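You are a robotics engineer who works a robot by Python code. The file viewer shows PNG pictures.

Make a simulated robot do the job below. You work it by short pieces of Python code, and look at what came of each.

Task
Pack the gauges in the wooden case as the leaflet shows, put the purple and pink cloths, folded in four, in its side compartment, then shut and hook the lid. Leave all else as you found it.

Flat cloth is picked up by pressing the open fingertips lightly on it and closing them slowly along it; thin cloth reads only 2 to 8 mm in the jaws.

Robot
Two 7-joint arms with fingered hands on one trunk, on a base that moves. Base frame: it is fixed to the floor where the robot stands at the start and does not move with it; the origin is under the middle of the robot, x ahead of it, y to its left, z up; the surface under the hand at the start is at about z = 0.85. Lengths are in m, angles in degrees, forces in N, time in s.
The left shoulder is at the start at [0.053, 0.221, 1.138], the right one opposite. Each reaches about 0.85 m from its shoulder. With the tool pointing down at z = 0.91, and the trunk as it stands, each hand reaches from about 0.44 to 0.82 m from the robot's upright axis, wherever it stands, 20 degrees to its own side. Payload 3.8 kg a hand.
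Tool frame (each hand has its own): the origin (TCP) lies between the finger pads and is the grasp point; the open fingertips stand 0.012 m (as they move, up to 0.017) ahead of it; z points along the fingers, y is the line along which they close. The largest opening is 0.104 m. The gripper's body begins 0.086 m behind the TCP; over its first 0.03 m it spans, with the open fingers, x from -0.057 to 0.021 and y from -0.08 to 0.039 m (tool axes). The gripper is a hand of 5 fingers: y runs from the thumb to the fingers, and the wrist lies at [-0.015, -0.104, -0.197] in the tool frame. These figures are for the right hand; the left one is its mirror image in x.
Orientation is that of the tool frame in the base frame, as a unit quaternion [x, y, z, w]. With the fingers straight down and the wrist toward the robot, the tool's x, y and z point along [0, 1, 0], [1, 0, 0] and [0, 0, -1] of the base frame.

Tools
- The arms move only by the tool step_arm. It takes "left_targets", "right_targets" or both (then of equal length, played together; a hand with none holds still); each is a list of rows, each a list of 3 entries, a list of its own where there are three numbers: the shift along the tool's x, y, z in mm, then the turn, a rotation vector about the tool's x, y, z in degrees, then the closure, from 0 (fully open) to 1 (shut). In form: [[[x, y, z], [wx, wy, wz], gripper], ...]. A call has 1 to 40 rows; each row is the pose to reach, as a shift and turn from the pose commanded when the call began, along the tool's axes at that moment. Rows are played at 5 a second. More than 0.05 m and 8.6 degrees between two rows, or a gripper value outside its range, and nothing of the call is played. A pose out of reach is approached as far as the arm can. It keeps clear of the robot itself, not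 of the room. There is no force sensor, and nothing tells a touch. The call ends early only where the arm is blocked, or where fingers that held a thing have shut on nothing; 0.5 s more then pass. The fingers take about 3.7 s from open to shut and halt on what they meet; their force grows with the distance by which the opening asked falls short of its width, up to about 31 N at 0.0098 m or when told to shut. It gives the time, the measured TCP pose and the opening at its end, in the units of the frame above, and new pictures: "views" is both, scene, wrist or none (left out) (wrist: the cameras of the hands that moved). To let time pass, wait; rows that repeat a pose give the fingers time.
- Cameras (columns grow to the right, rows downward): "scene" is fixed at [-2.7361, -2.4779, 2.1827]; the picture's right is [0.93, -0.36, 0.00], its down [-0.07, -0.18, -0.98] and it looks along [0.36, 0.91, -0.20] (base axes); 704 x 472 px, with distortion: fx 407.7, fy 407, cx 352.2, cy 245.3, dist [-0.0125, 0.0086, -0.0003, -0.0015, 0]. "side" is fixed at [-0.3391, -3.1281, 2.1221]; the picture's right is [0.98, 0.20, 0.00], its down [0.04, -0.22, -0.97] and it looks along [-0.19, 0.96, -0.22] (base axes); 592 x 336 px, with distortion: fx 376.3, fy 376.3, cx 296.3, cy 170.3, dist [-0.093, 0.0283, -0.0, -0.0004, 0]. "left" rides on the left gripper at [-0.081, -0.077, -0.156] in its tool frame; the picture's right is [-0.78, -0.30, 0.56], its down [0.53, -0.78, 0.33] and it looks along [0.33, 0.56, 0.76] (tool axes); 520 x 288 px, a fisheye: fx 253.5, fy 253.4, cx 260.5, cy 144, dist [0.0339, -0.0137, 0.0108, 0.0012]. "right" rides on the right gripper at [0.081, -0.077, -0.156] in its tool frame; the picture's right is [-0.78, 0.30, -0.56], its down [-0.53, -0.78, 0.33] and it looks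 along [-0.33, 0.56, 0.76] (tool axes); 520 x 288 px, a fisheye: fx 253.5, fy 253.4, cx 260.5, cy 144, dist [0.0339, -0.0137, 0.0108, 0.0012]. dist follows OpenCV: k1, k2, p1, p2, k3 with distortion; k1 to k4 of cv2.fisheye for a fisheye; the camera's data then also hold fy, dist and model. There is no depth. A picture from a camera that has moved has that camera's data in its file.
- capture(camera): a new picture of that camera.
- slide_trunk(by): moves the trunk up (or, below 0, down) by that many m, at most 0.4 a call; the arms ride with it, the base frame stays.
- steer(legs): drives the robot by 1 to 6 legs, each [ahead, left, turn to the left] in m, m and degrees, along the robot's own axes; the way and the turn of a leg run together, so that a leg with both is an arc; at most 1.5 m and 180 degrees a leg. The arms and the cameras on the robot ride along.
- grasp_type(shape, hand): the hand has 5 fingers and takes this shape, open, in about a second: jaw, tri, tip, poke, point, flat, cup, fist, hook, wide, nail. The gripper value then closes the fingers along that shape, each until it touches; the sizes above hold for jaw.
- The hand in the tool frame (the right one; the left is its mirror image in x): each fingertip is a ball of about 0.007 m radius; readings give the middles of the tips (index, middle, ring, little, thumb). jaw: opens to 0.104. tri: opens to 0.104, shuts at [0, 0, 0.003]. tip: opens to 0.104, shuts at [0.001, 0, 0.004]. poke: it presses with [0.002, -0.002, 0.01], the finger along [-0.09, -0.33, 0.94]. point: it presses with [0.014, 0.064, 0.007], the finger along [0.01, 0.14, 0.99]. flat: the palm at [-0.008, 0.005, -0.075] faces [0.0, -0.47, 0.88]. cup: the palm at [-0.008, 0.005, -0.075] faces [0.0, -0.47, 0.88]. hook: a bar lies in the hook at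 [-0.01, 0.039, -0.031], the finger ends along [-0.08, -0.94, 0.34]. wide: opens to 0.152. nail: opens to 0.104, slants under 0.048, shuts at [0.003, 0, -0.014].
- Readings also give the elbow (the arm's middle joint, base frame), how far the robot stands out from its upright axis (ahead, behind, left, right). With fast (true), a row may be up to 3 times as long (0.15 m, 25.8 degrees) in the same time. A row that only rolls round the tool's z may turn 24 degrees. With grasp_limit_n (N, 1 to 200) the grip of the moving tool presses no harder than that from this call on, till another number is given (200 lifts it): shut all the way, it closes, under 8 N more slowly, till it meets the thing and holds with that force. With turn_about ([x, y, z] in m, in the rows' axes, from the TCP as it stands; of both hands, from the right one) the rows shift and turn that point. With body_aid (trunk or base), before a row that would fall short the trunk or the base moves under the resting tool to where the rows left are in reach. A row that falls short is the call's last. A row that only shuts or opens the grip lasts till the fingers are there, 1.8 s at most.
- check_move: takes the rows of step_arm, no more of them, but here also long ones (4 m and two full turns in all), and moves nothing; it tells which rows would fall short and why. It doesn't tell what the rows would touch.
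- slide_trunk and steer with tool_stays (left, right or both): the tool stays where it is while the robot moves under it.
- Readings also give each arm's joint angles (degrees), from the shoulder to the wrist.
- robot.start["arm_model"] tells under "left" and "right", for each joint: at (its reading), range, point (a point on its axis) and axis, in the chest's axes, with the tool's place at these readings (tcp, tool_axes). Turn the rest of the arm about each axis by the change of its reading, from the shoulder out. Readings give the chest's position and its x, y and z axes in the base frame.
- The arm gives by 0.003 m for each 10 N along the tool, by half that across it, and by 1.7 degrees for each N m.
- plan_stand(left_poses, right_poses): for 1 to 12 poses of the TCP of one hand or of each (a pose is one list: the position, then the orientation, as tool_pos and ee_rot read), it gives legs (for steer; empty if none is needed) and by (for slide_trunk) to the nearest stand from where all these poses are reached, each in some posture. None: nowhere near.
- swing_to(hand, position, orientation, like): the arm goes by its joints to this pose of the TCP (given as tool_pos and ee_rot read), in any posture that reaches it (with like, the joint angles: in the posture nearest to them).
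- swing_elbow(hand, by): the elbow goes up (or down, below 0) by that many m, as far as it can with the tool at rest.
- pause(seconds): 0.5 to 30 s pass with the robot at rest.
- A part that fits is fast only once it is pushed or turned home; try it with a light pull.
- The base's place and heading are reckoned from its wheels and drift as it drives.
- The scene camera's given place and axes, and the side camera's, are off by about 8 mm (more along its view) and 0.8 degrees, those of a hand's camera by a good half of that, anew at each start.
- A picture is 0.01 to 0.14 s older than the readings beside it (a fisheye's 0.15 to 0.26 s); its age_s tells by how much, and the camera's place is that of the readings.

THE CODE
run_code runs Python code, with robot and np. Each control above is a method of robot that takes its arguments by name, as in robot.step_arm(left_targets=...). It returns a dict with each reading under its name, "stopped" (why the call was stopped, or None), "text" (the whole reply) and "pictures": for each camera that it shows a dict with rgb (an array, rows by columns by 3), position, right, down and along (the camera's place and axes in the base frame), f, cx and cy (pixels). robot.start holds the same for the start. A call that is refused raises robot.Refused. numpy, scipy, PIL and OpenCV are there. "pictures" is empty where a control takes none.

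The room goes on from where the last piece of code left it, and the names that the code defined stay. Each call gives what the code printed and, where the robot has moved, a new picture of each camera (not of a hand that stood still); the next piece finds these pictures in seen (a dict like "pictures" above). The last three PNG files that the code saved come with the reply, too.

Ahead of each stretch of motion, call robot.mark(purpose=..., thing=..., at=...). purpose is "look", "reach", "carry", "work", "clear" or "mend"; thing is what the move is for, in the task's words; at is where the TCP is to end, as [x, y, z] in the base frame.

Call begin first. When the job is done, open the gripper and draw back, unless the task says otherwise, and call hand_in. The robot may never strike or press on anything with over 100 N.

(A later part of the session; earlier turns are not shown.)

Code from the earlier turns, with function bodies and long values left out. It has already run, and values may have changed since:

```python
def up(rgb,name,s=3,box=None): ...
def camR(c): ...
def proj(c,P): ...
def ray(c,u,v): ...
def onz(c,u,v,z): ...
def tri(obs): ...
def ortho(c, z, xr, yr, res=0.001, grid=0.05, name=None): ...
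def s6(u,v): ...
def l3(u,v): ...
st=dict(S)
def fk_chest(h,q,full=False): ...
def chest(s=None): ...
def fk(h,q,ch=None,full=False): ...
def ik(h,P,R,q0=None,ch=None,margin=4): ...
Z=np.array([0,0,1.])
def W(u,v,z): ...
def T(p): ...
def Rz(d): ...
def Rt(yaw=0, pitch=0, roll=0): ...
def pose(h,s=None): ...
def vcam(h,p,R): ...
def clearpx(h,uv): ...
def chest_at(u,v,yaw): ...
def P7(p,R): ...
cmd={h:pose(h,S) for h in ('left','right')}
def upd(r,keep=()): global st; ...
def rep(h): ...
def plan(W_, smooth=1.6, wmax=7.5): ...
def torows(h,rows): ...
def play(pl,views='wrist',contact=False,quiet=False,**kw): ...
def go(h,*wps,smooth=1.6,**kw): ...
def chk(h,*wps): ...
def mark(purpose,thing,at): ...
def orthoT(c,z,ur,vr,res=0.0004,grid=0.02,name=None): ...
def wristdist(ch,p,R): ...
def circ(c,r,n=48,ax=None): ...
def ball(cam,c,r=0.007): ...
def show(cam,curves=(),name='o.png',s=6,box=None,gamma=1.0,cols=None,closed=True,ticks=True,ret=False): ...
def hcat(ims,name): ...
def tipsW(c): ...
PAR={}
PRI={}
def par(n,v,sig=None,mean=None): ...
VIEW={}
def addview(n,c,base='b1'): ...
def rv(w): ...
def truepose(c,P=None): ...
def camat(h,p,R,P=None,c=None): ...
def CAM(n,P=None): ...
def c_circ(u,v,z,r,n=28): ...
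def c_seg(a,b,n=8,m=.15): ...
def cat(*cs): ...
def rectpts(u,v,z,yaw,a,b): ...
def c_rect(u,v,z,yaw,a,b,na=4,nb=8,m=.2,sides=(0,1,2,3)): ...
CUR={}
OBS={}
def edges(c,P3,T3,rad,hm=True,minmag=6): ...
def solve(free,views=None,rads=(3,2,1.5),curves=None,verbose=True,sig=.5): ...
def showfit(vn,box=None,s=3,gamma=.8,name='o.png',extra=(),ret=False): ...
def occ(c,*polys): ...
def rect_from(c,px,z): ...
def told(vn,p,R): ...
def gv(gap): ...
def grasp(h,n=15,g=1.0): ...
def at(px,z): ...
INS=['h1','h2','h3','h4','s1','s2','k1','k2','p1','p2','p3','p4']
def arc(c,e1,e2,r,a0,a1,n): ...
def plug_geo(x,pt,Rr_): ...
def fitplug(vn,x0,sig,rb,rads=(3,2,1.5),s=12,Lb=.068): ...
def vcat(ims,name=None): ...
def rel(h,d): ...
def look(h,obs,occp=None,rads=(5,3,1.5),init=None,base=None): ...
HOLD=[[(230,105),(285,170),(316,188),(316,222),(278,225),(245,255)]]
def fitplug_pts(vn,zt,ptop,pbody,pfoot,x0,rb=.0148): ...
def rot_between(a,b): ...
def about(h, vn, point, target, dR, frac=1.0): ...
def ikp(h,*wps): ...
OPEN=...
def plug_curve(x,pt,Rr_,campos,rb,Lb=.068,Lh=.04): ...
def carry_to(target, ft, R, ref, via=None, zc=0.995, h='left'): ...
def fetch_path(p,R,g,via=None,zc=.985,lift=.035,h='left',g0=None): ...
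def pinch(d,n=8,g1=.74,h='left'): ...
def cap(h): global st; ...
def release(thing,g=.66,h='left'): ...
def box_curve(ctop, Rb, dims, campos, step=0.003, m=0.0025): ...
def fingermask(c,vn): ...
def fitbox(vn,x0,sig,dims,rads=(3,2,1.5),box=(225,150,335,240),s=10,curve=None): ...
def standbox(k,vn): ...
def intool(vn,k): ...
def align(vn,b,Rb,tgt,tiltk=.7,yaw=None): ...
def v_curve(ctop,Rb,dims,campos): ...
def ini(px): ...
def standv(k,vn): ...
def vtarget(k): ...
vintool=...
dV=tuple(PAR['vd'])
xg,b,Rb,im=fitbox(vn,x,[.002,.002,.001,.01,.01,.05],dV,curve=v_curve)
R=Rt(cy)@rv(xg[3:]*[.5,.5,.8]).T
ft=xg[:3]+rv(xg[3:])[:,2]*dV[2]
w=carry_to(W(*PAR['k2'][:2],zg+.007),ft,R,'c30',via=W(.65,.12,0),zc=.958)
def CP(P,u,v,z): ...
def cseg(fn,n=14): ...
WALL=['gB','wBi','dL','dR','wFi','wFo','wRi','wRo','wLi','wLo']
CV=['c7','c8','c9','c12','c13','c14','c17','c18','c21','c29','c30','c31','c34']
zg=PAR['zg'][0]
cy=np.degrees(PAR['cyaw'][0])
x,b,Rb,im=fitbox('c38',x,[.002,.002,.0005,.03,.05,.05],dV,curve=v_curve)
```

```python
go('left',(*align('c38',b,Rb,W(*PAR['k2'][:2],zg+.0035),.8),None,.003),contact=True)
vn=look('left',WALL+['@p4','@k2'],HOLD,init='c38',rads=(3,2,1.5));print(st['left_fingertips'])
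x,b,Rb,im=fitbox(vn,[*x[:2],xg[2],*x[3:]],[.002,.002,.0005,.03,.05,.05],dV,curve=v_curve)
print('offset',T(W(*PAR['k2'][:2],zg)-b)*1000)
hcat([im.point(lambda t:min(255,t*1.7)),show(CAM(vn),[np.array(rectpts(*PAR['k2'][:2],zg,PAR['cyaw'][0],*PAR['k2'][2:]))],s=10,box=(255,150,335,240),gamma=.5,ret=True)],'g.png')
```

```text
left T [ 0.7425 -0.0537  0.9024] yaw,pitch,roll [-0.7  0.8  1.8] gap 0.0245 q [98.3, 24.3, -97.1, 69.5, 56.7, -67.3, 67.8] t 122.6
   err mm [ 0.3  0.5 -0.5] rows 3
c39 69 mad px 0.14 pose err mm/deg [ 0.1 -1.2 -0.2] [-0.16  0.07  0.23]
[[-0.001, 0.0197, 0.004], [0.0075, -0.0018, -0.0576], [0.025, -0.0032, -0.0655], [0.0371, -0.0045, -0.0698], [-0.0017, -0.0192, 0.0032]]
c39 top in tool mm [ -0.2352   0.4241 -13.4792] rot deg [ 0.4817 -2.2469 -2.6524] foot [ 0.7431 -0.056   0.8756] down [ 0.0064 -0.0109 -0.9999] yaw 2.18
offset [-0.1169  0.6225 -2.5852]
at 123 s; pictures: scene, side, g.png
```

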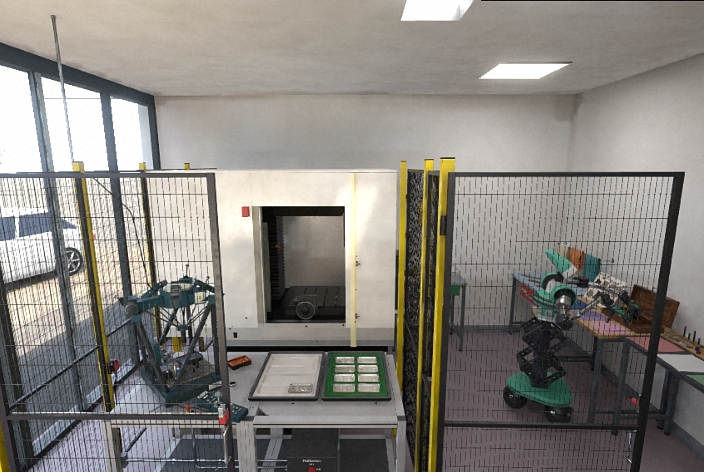

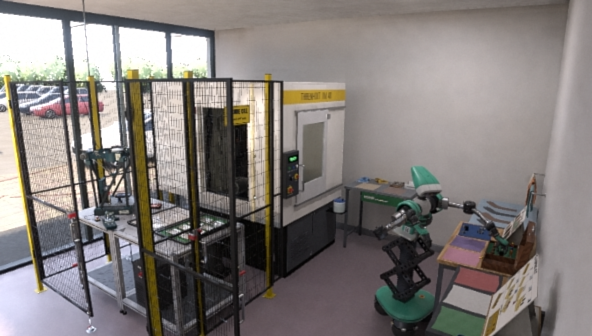

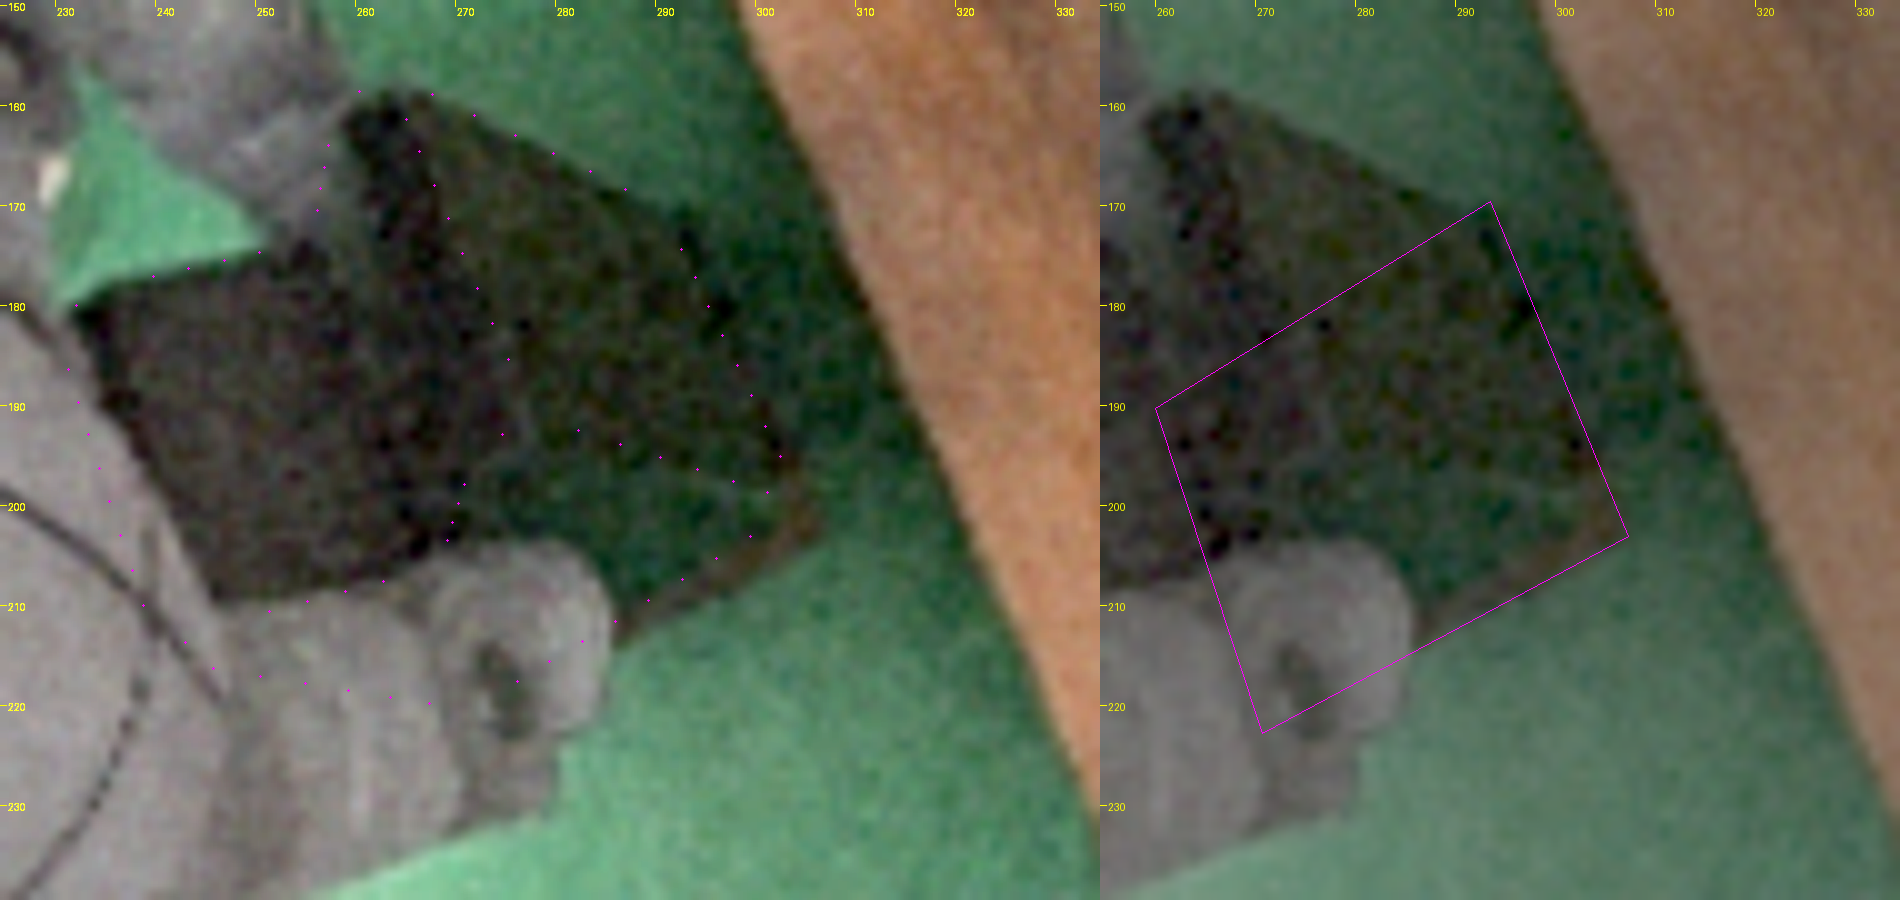

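```python
p,R=about('left',vn,b,W(*PAR['k2'][:2],zg+.0015),Rz(-1.2))
go('left',(p,R,None,.002),(p-Z*.0155,R,None,.004),contact=True)
v0=vn;vn=look('left',WALL+['@p4'],HOLD,init=v0,rads=(3,2,1.5));print(st['left_fingertips'])
pt,Rr_=truepose(VIEW[vn]);Rb=Rr_@rv(x[3:]);ct=pt+Rr_@x[:3];print(T(ct))
show(CAM(vn),[np.array(rectpts(*PAR['k2'][:2],zg,PAR['cyaw'][0],*PAR['k2'][2:]))]+list(v_curve(ct,Rb,dV,CAM(vn)['position'])[0]),s=10,box=(225,150,335,240),gamma=.45,name='g.png')
```

```text
left T [ 0.7424 -0.0527  0.8856] yaw,pitch,roll [-1.9  0.6  1.8] gap 0.0245 q [96.7, 24.5, -97.4, 69.2, 55.7, -65.4, 67.4] t 124.4
   err mm [ 0.3  0.8 -0.8] rows 7
c40 56 mad px 0.15 pose err mm/deg [ 0.2 -1.6 -0.1] [-0.01 -0.13  0.01]
[[-0.001, 0.0197, 0.004], [0.0075, -0.0018, -0.0576], [0.025, -0.0032, -0.0655], [0.0371, -0.0045, -0.0698], [-0.0017, -0.0192, 0.0032]]
[ 0.7428 -0.055   0.899 ]
at 124 s; pictures: scene, left, side, g.png
```

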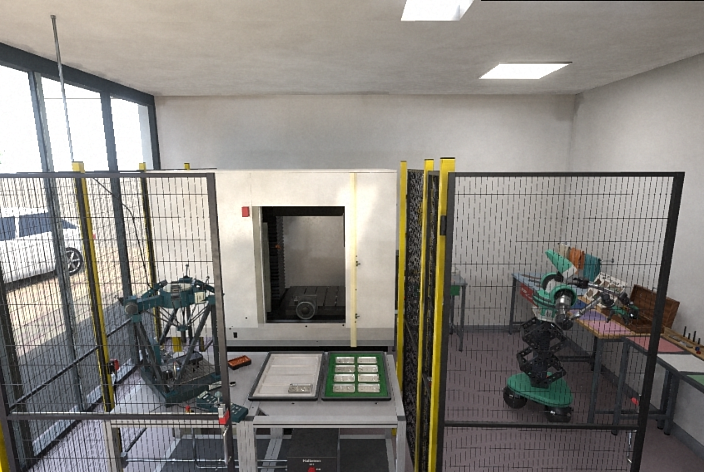

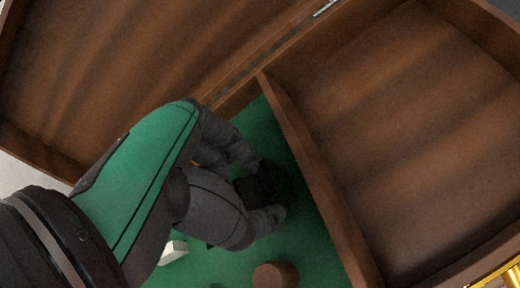

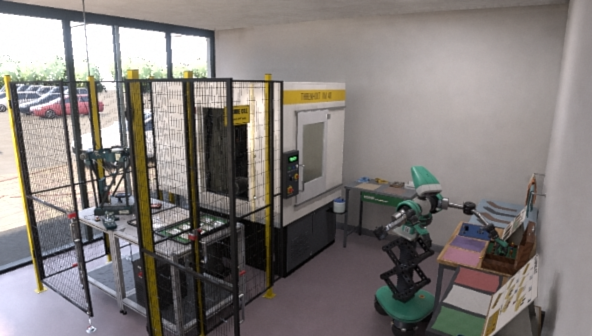

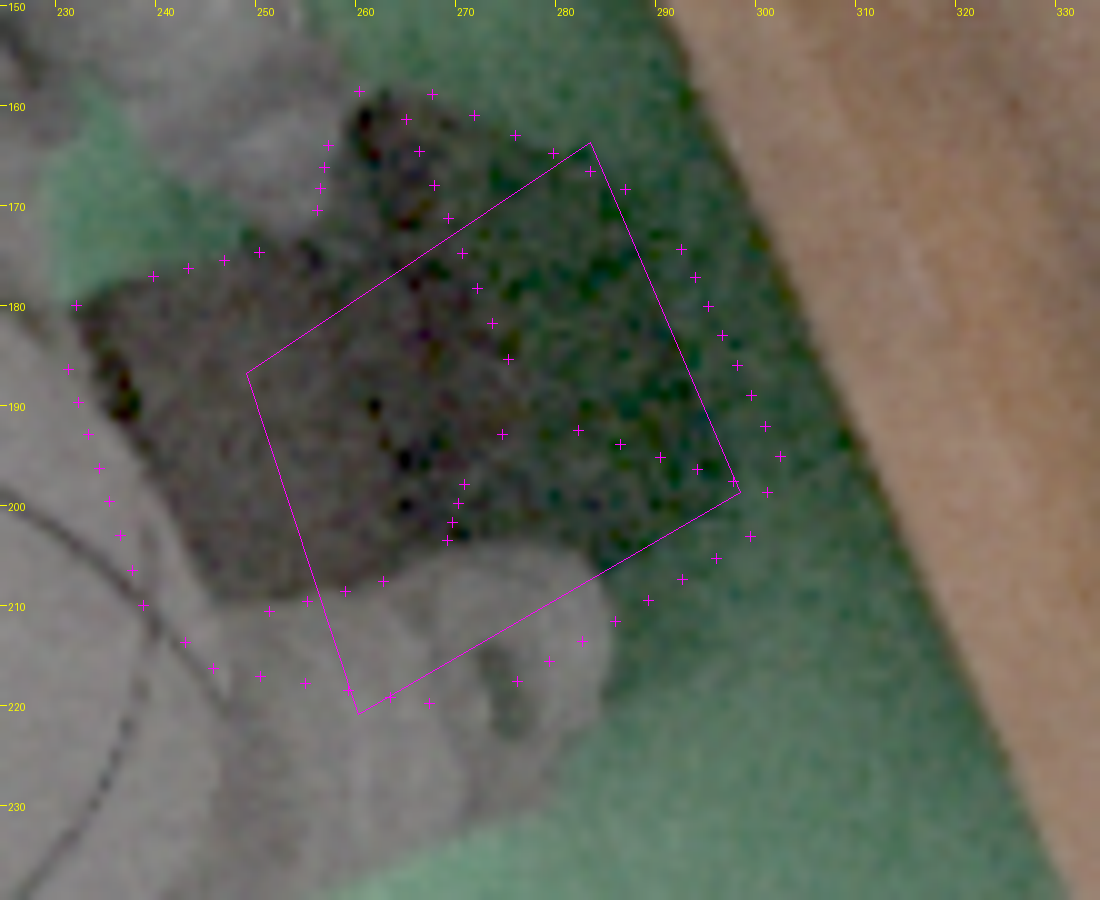

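```python
release('V-block',.6)
p,R=vtarget('vA');p0=cmd['left'][0]
w=[(p0+Z*.035,None,None,.02),(W(.72,-.02,.95),None,.56),(W(.58,.24,.955),Rt(3),.52),(p+Z*.07+W(.005,-.005,0),R,.52),(p+Z*.035,R,.52,.03),(p,R,.52,.015)]
ikp('left',*w);chk('left',*w)
c=cap('left');up(c['rgb'],'a.png',3)
```

```text
rows 22 worst 0.0 q [  99.  144. -104.  136.   64.  -46.   26.]
22 every row is in reach
left fingertips at the last pose, as now bent (base frame): [[0.576, 0.259, 0.875], [0.546, 0.272, 0.927], [0.546, 0.289, 0.935], [0.547, 0.301, 0.943], [0.519, 0.269, 0.876]]
at 126 s; pictures: scene, left, side, a.png
```

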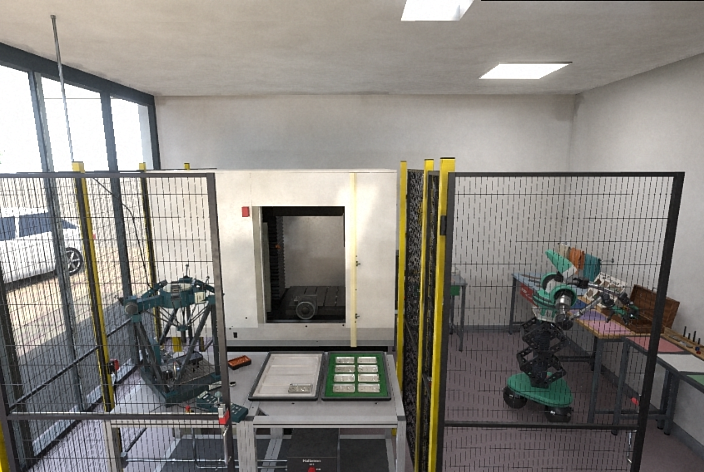

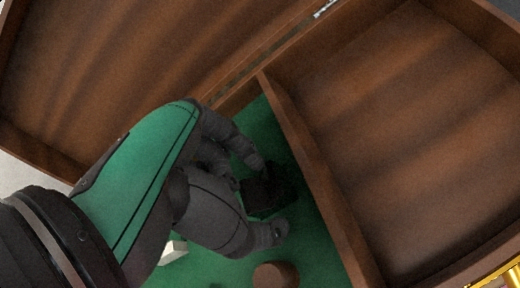

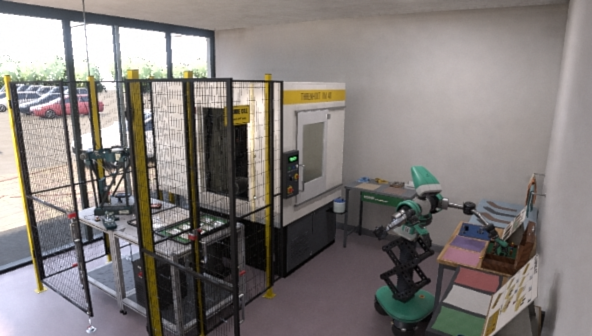

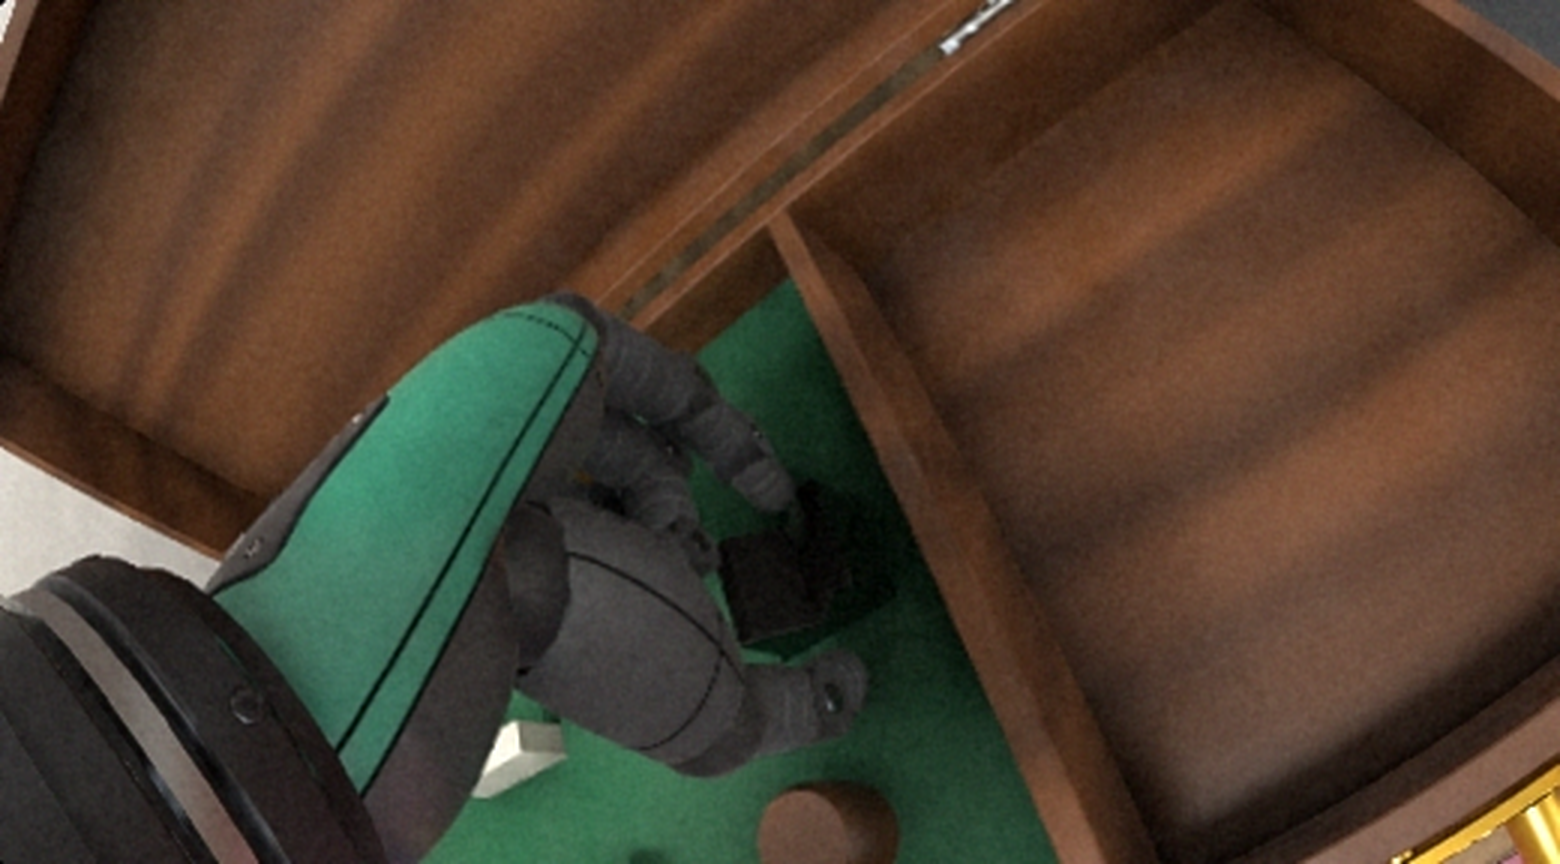

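```python
mark('reach','V-block',p)
go('left',*w,contact=True)
vn=look('left',['mat','r1','r2','r3','r4'],OPEN,rads=(4,2,1.5));print(st['left_fingertips'])
VIEW[vn]['occ']=fingermask(VIEW[vn],vn);standv('vA',vn)
solve(['v'+vn],[vn],rads=(2,1.5));showfit(vn,(180,0,520,288),4)
print(vintool(vn,'vA'))
```

```text
left T [0.4166 0.4428 0.8791] yaw,pitch,roll [11.8 -0.1  0.2] gap 0.0486 q [99.3, 144.6, -103.4, 136.0, 64.8, -47.1, 25.6] t 130.8
   err mm [-1.8  0.1  1.3] rows 22
c41 123 mad px 0.13 pose err mm/deg [ 0.4  0.1 -1.4] [ 0.07  0.03 -0.14]
[[0.0, 0.032, 0.0049], [0.0085, -0.0043, -0.0473], [0.0258, -0.0063, -0.0555], [0.0364, -0.0085, -0.0614], [0.0008, -0.0329, 0.002]]
c41 159 mad px 0.14 pose err mm/deg [ 0.5  0.1 -1.7] [ 0.03 -0.04 -0.13]
[-0.0009  0.0002 -0.0139 -0.0011 -0.0047 -0.0002]
at 131 s; pictures: scene, left, side, o.png
```

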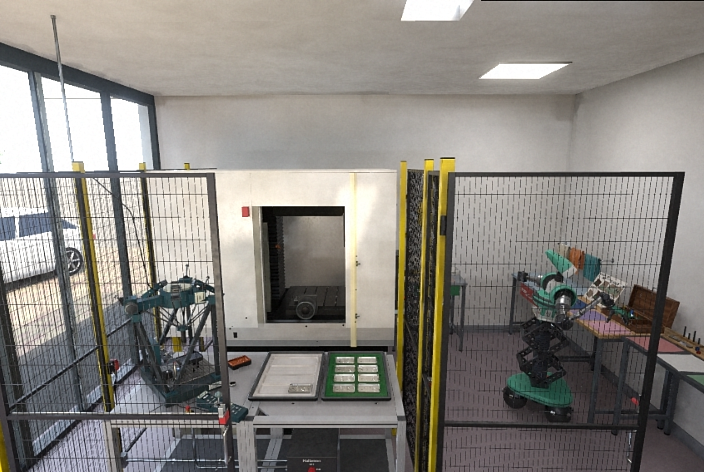

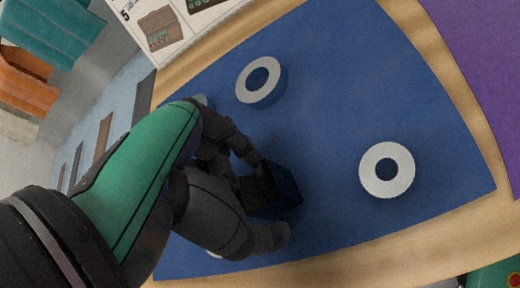

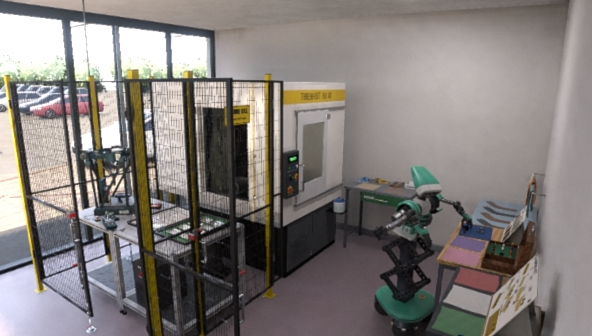

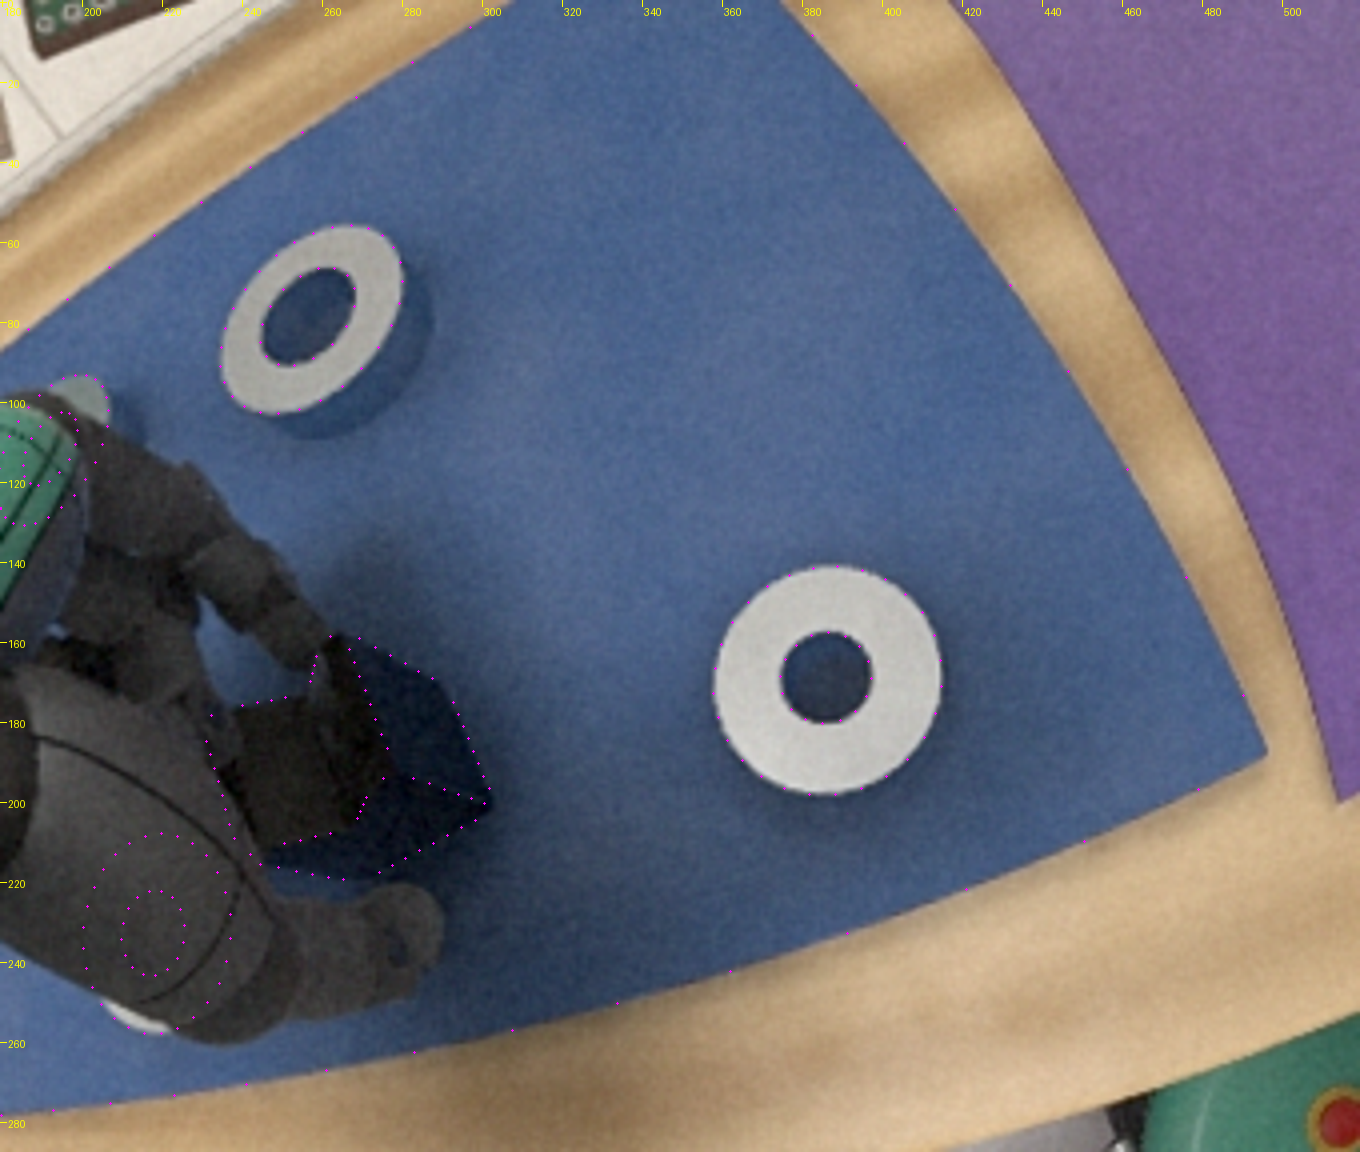

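```python
pinch([-.0004,.0003,-.0006],n=16,g1=.6)
v0=vn;vn=look('left',['mat','r1','r4'],OPEN,init=v0,rads=(3,1.5));x=vintool(vn,'vA');print(x)
xg,b,Rb,im=fitbox(vn,x,[.002,.002,.0004,.01,.01,.05],dV,curve=v_curve);im.point(lambda t:min(255,t*2)).save('a.png')
if .02<st['left_finger_gap']<.03 and abs(xg[3:]).max()<.1:
    R=Rt(cy)@rv(xg[3:]*[.5,.5,0]).T;ft=xg[:3]+rv(xg[3:])[:,2]*dV[2]
    w=carry_to(W(*PAR['k1'][:2],zg+.006),ft,R,'c39',via=W(.63,.17,0),zc=.96)
    if ikp('left',*w)<1:
        mark('carry','V-block',w[-1][0]-Z*.02)
        go('left',*w,contact=True)
        CUR['@p3']=CUR['p3']
        vn=look('left',WALL+['@p3','@p4'],HOLD,init='c39',rads=(3,2,1.5));print(st['left_fingertips'])
        x,b,Rb,im=fitbox(vn,xg,[.002,.002,.0005,.03,.05,.05],dV,curve=v_curve)
        print('offset',T(W(*PAR['k1'][:2],zg)-b)*1000)
        hcat([im.point(lambda t:min(255,t*1.7)),show(CAM(vn),[np.array(rectpts(*PAR['k1'][:2],zg,PAR['cyaw'][0],*PAR['k1'][2:]))],s=10,box=(255,150,335,240),gamma=.5,ret=True)],'g.png')
```

```text
left T [0.4181 0.4423 0.8799] yaw,pitch,roll [11.8 -0.1  0.2] gap 0.0274 q [99.3, 144.4, -103.3, 135.9, 64.8, -47.3, 25.7] t 132.5
   err mm [-0.7 -0.   1.5] rows 2
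[[0.001, 0.0195, 0.0029], [0.0081, -0.0039, -0.0542], [0.0244, -0.007, -0.0623], [0.0359, -0.0075, -0.068], [-0.0004, -0.0198, 0.0024]]
c42 117 mad px 0.11 pose err mm/deg [ 0.1  0.9 -1.8] [ 0.09 -0.04 -0.05]
[-0.001  -0.0009 -0.0133 -0.0012 -0.0057 -0.0002]
c42 top in tool mm [ -0.6913  -1.0363 -13.2893] rot deg [-0.1606 -0.2978  1.0515] foot [0.4174 0.4423 0.8513] down [ 0.0014  0.0008 -1.    ] yaw 10.65
rows 23 worst 0.0 q [ 93.  36. -87.  78.  53. -69.  62.]
left T [0.7453 0.0133 0.9051] yaw,pitch,roll [-0.5 -0.3  0.5] gap 0.0265 q [93.1, 36.2, -88.1, 77.5, 53.8, -68.8, 62.2] t 137.5
   err mm [ 0.6  0.5 -0.9] rows 23
c43 78 mad px 0.14 pose err mm/deg [-0.1 -0.6  0.8] [-0.07 -0.16  0.06]
[[-0.0012, 0.0184, 0.0031], [0.0088, -0.003, -0.059], [0.0258, -0.0044, -0.0651], [0.037, -0.0056, -0.0699], [0.0003, -0.0208, 0.0034]]
c43 top in tool mm [  0.2438  -1.2258 -13.2725] rot deg [-0.2743 -0.0317  0.7194] foot [0.7441 0.0131 0.8792] down [ 0.0018  0.0082 -1.    ] yaw -1.17
offset [-0.1674 -2.4035 -6.1578]
at 138 s; pictures: scene, left, side, a.png, g.png
```

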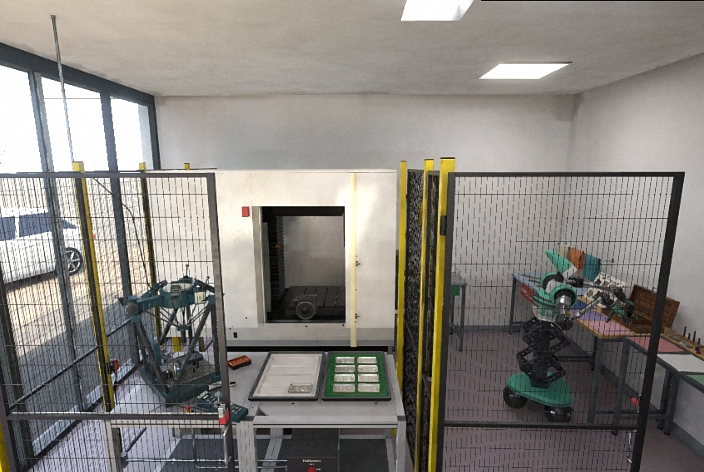

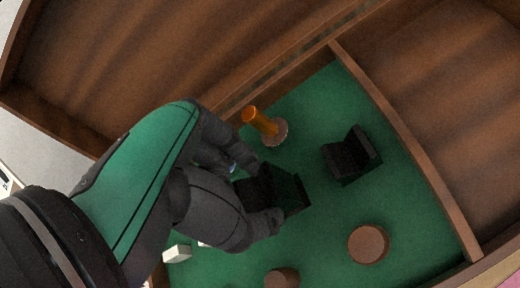

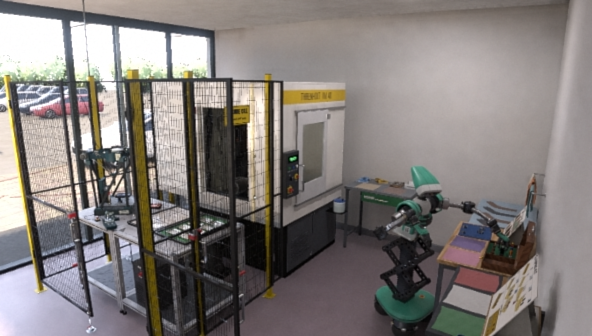

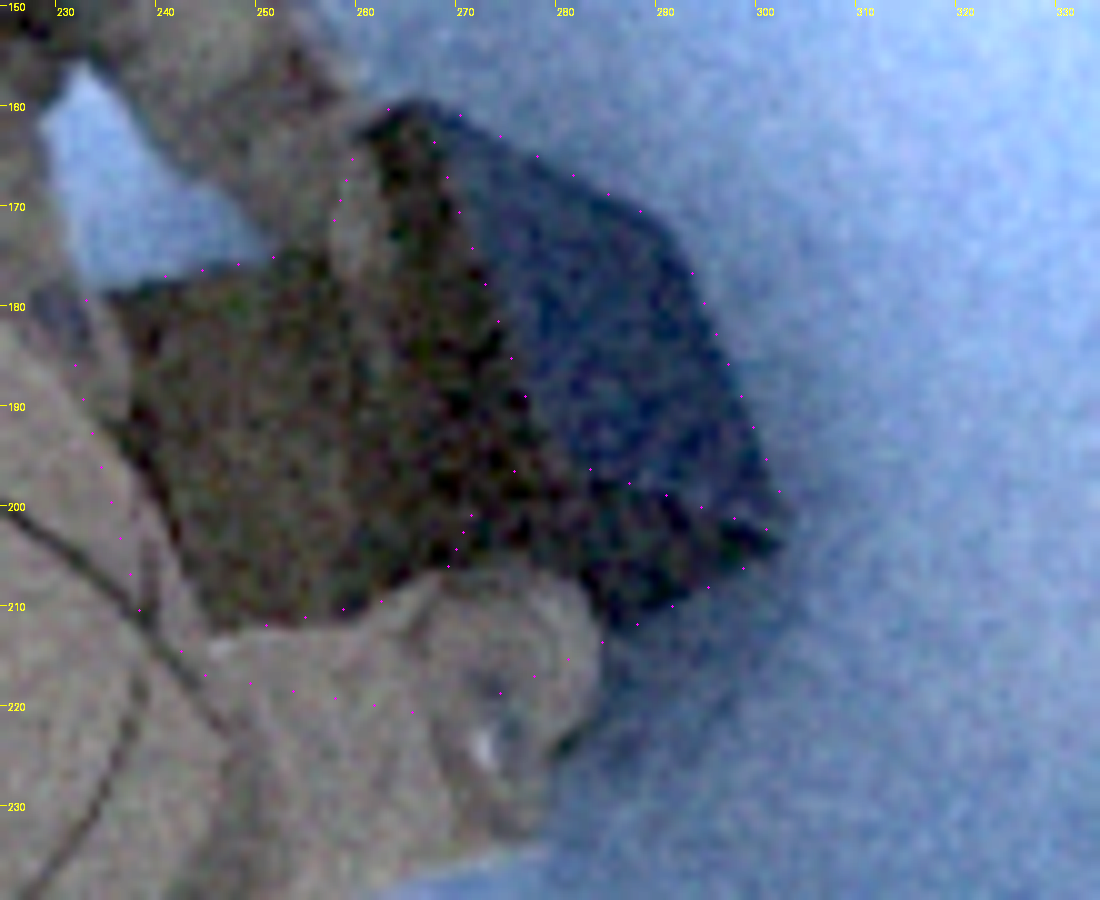

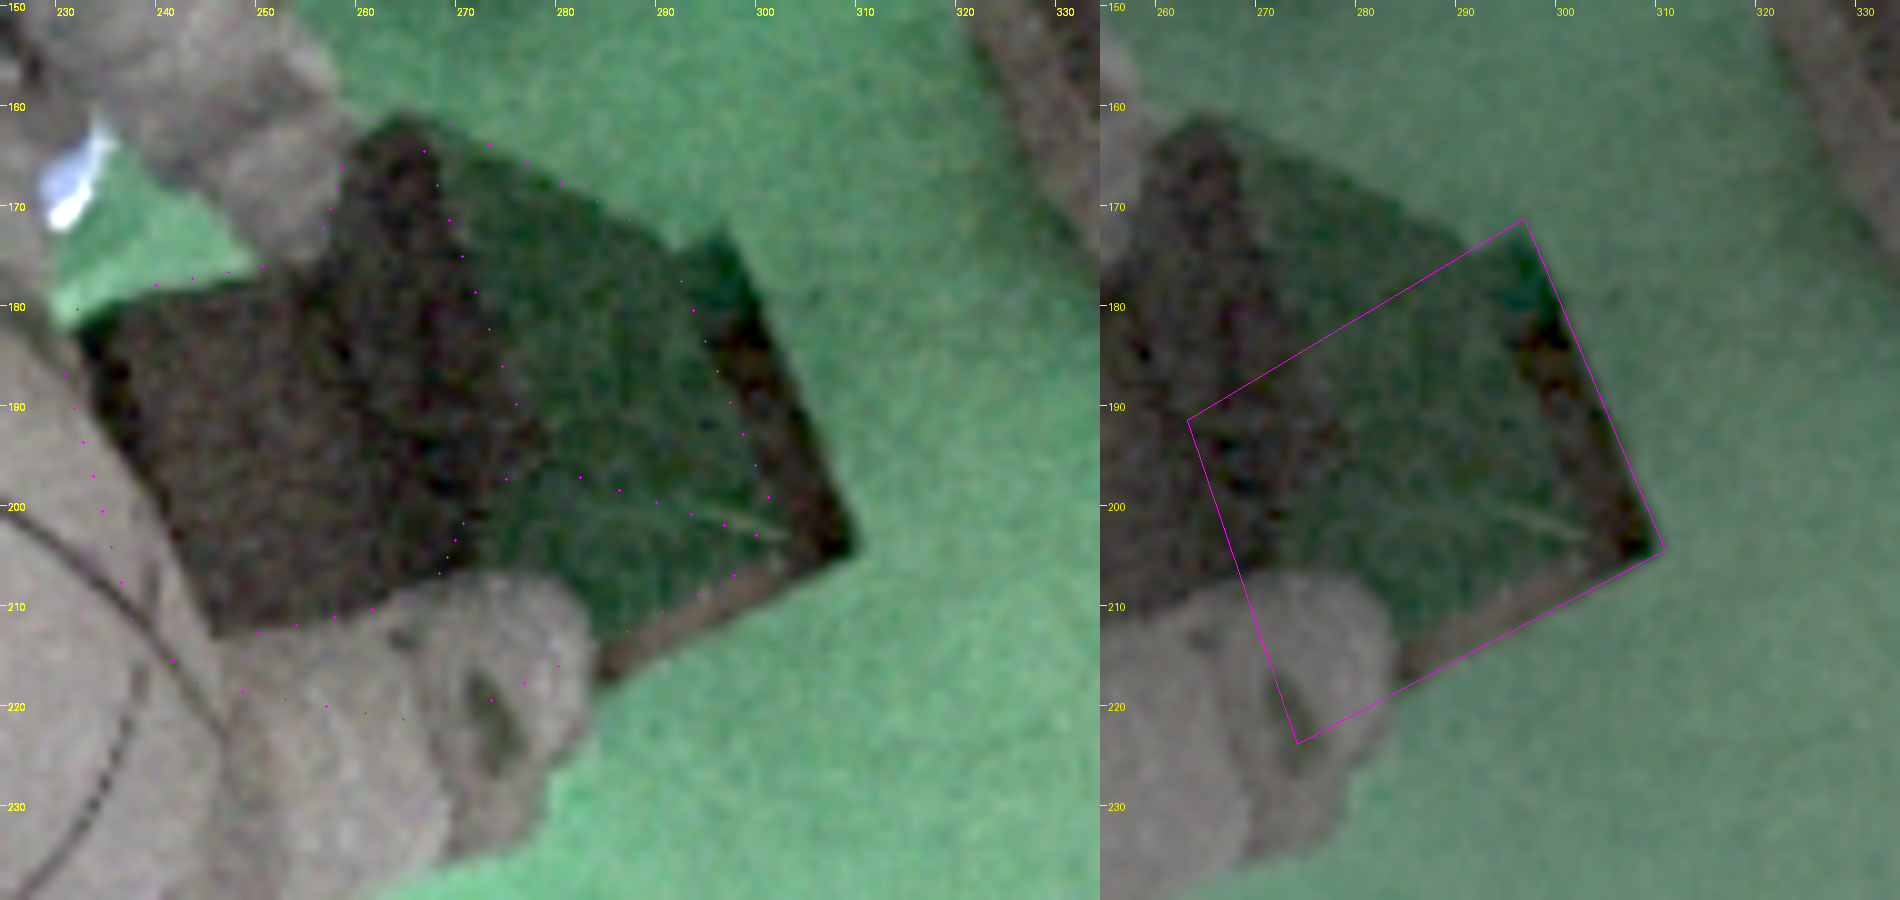

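```python
p,R=about('left',vn,b,W(*PAR['k1'][:2],zg+.003)+W(-.0002,.0002,0),Rz(.3))
go('left',(p,R,None,.002),(p-Z*.017,R,None,.004),contact=True)
v0=vn;vn=look('left',WALL+['@p4','@p3'],HOLD,init=v0,rads=(3,2,1.5));print(st['left_fingertips'])
pt,Rr_=truepose(VIEW[vn]);Rb=Rr_@rv(x[3:]);ct=pt+Rr_@x[:3];print(T(ct))
show(CAM(vn),[np.array(rectpts(*PAR['k1'][:2],zg,PAR['cyaw'][0],*PAR['k1'][2:]))]+list(v_curve(ct,Rb,dV,CAM(vn)['position'])[0]),s=8,box=(205,100,335,240),gamma=.45,name='g.png')
```

```text
left T [0.7445 0.0109 0.885 ] yaw,pitch,roll [-0.5 -0.3  0.5] gap 0.0265 q [91.2, 35.6, -88.5, 76.9, 52.2, -67.2, 63.3] t 139.4
   err mm [ 0.1  0.4 -0.8] rows 8
c44 74 mad px 0.13 pose err mm/deg [0.2 0.2 0. ] [-0.02 -0.18  0.04]
[[-0.0012, 0.0184, 0.0031], [0.0088, -0.003, -0.059], [0.0258, -0.0044, -0.0651], [0.037, -0.0056, -0.0699], [0.0003, -0.0208, 0.0034]]
[0.7435 0.0112 0.8983]
at 139 s; pictures: scene, left, side, g.png
```

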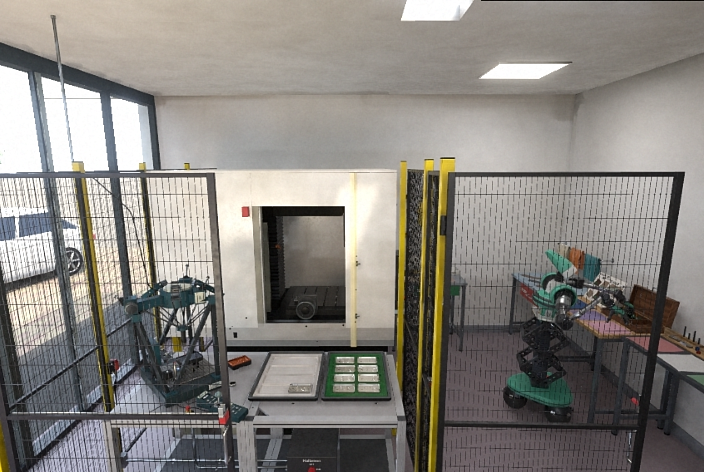

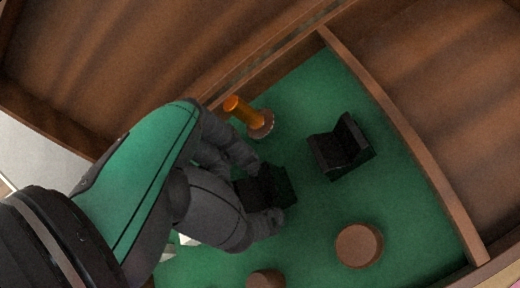

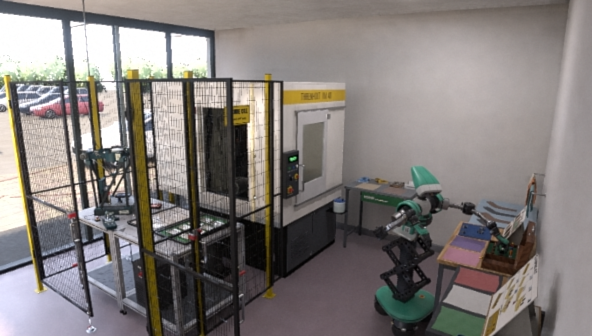

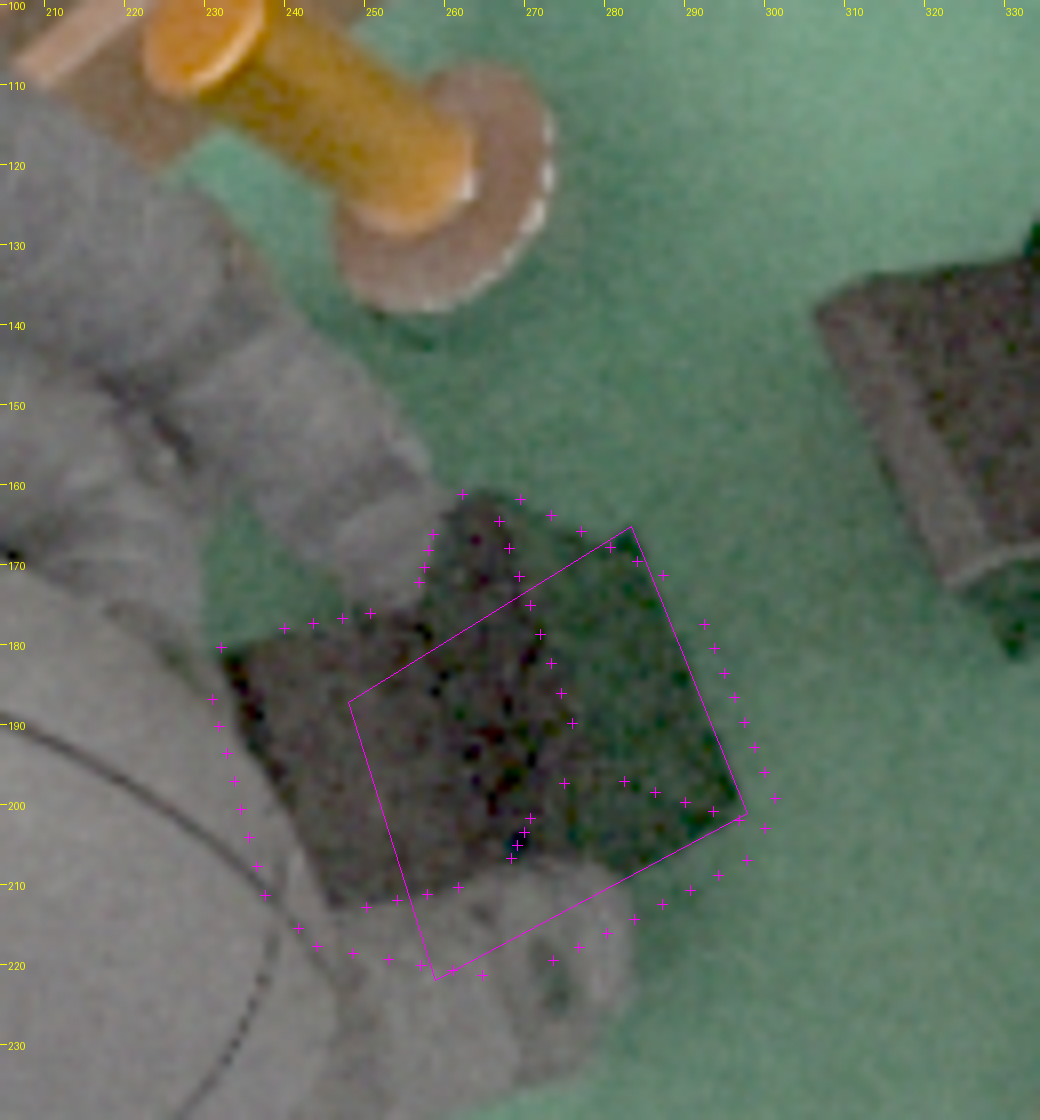

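```python
release('V-block',.62)
def rtarget(k,yaw):
    R=Rt(yaw);return W(*PAR[k][:2],PAR['zm'][0]+.0145)+R@np.array([.0005,.001,0]),R
def ringg(k): return gv(2*PAR[k][2]+.02)
p,R=rtarget('r4',-55);p0=cmd['left'][0];g=ringg('r4')
w=[(p0+Z*.035,None,None,.02),(W(.70,.05,.955),Rt(-8),.55),(p+Z*.06+W(.01,-.02,0),R,g),(p+Z*.03,R,g,.03),(p,R,g,.012)]
if ikp('left',*w)<1:
    mark('reach','largest ring gauge',p)
    go('left',*w,contact=True)
    vn=look('left',['mat','r1','r2','r3','r4'],None,rads=(4,2,1.5));print(st['left_fingertips'])
    def rintool(vn,k):
        pt,Rr_=truepose(VIEW[vn]);return np.r_[Rr_.T@(W(*PAR[k][:2],PAR['zm'][0]+PAR['hr'][0])-pt),(Rr_.T@-Z)[:2]]
    print(rintool(vn,'r4'));showfit(vn,(180,0,520,288),4)
```

```text
rows 19 worst 0.0 q [  95.  107. -100.   91.  126.  -59.  -70.]
left T [0.5359 0.4371 0.8669] yaw,pitch,roll [-54.9  -0.1   0.1] gap 0.0758 q [93.4, 106.9, -98.9, 91.5, 126.5, -58.8, -69.9] t 145.2
   err mm [-1.4  0.1  1.1] rows 19
c45 95 mad px 0.14 pose err mm/deg [ 1.  -2.3 -0.5] [ 0.19 -0.08 -0.32]
[[-0.0001, 0.0452, 0.0037], [0.0091, -0.003, -0.0472], [0.0244, -0.0078, -0.0561], [0.0372, -0.0083, -0.0615], [0.0007, -0.0462, 0.0022]]
[ 0.0011 -0.0026 -0.0015 -0.0044  0.0046]
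at 145 s; pictures: scene, left, side, o.png
```

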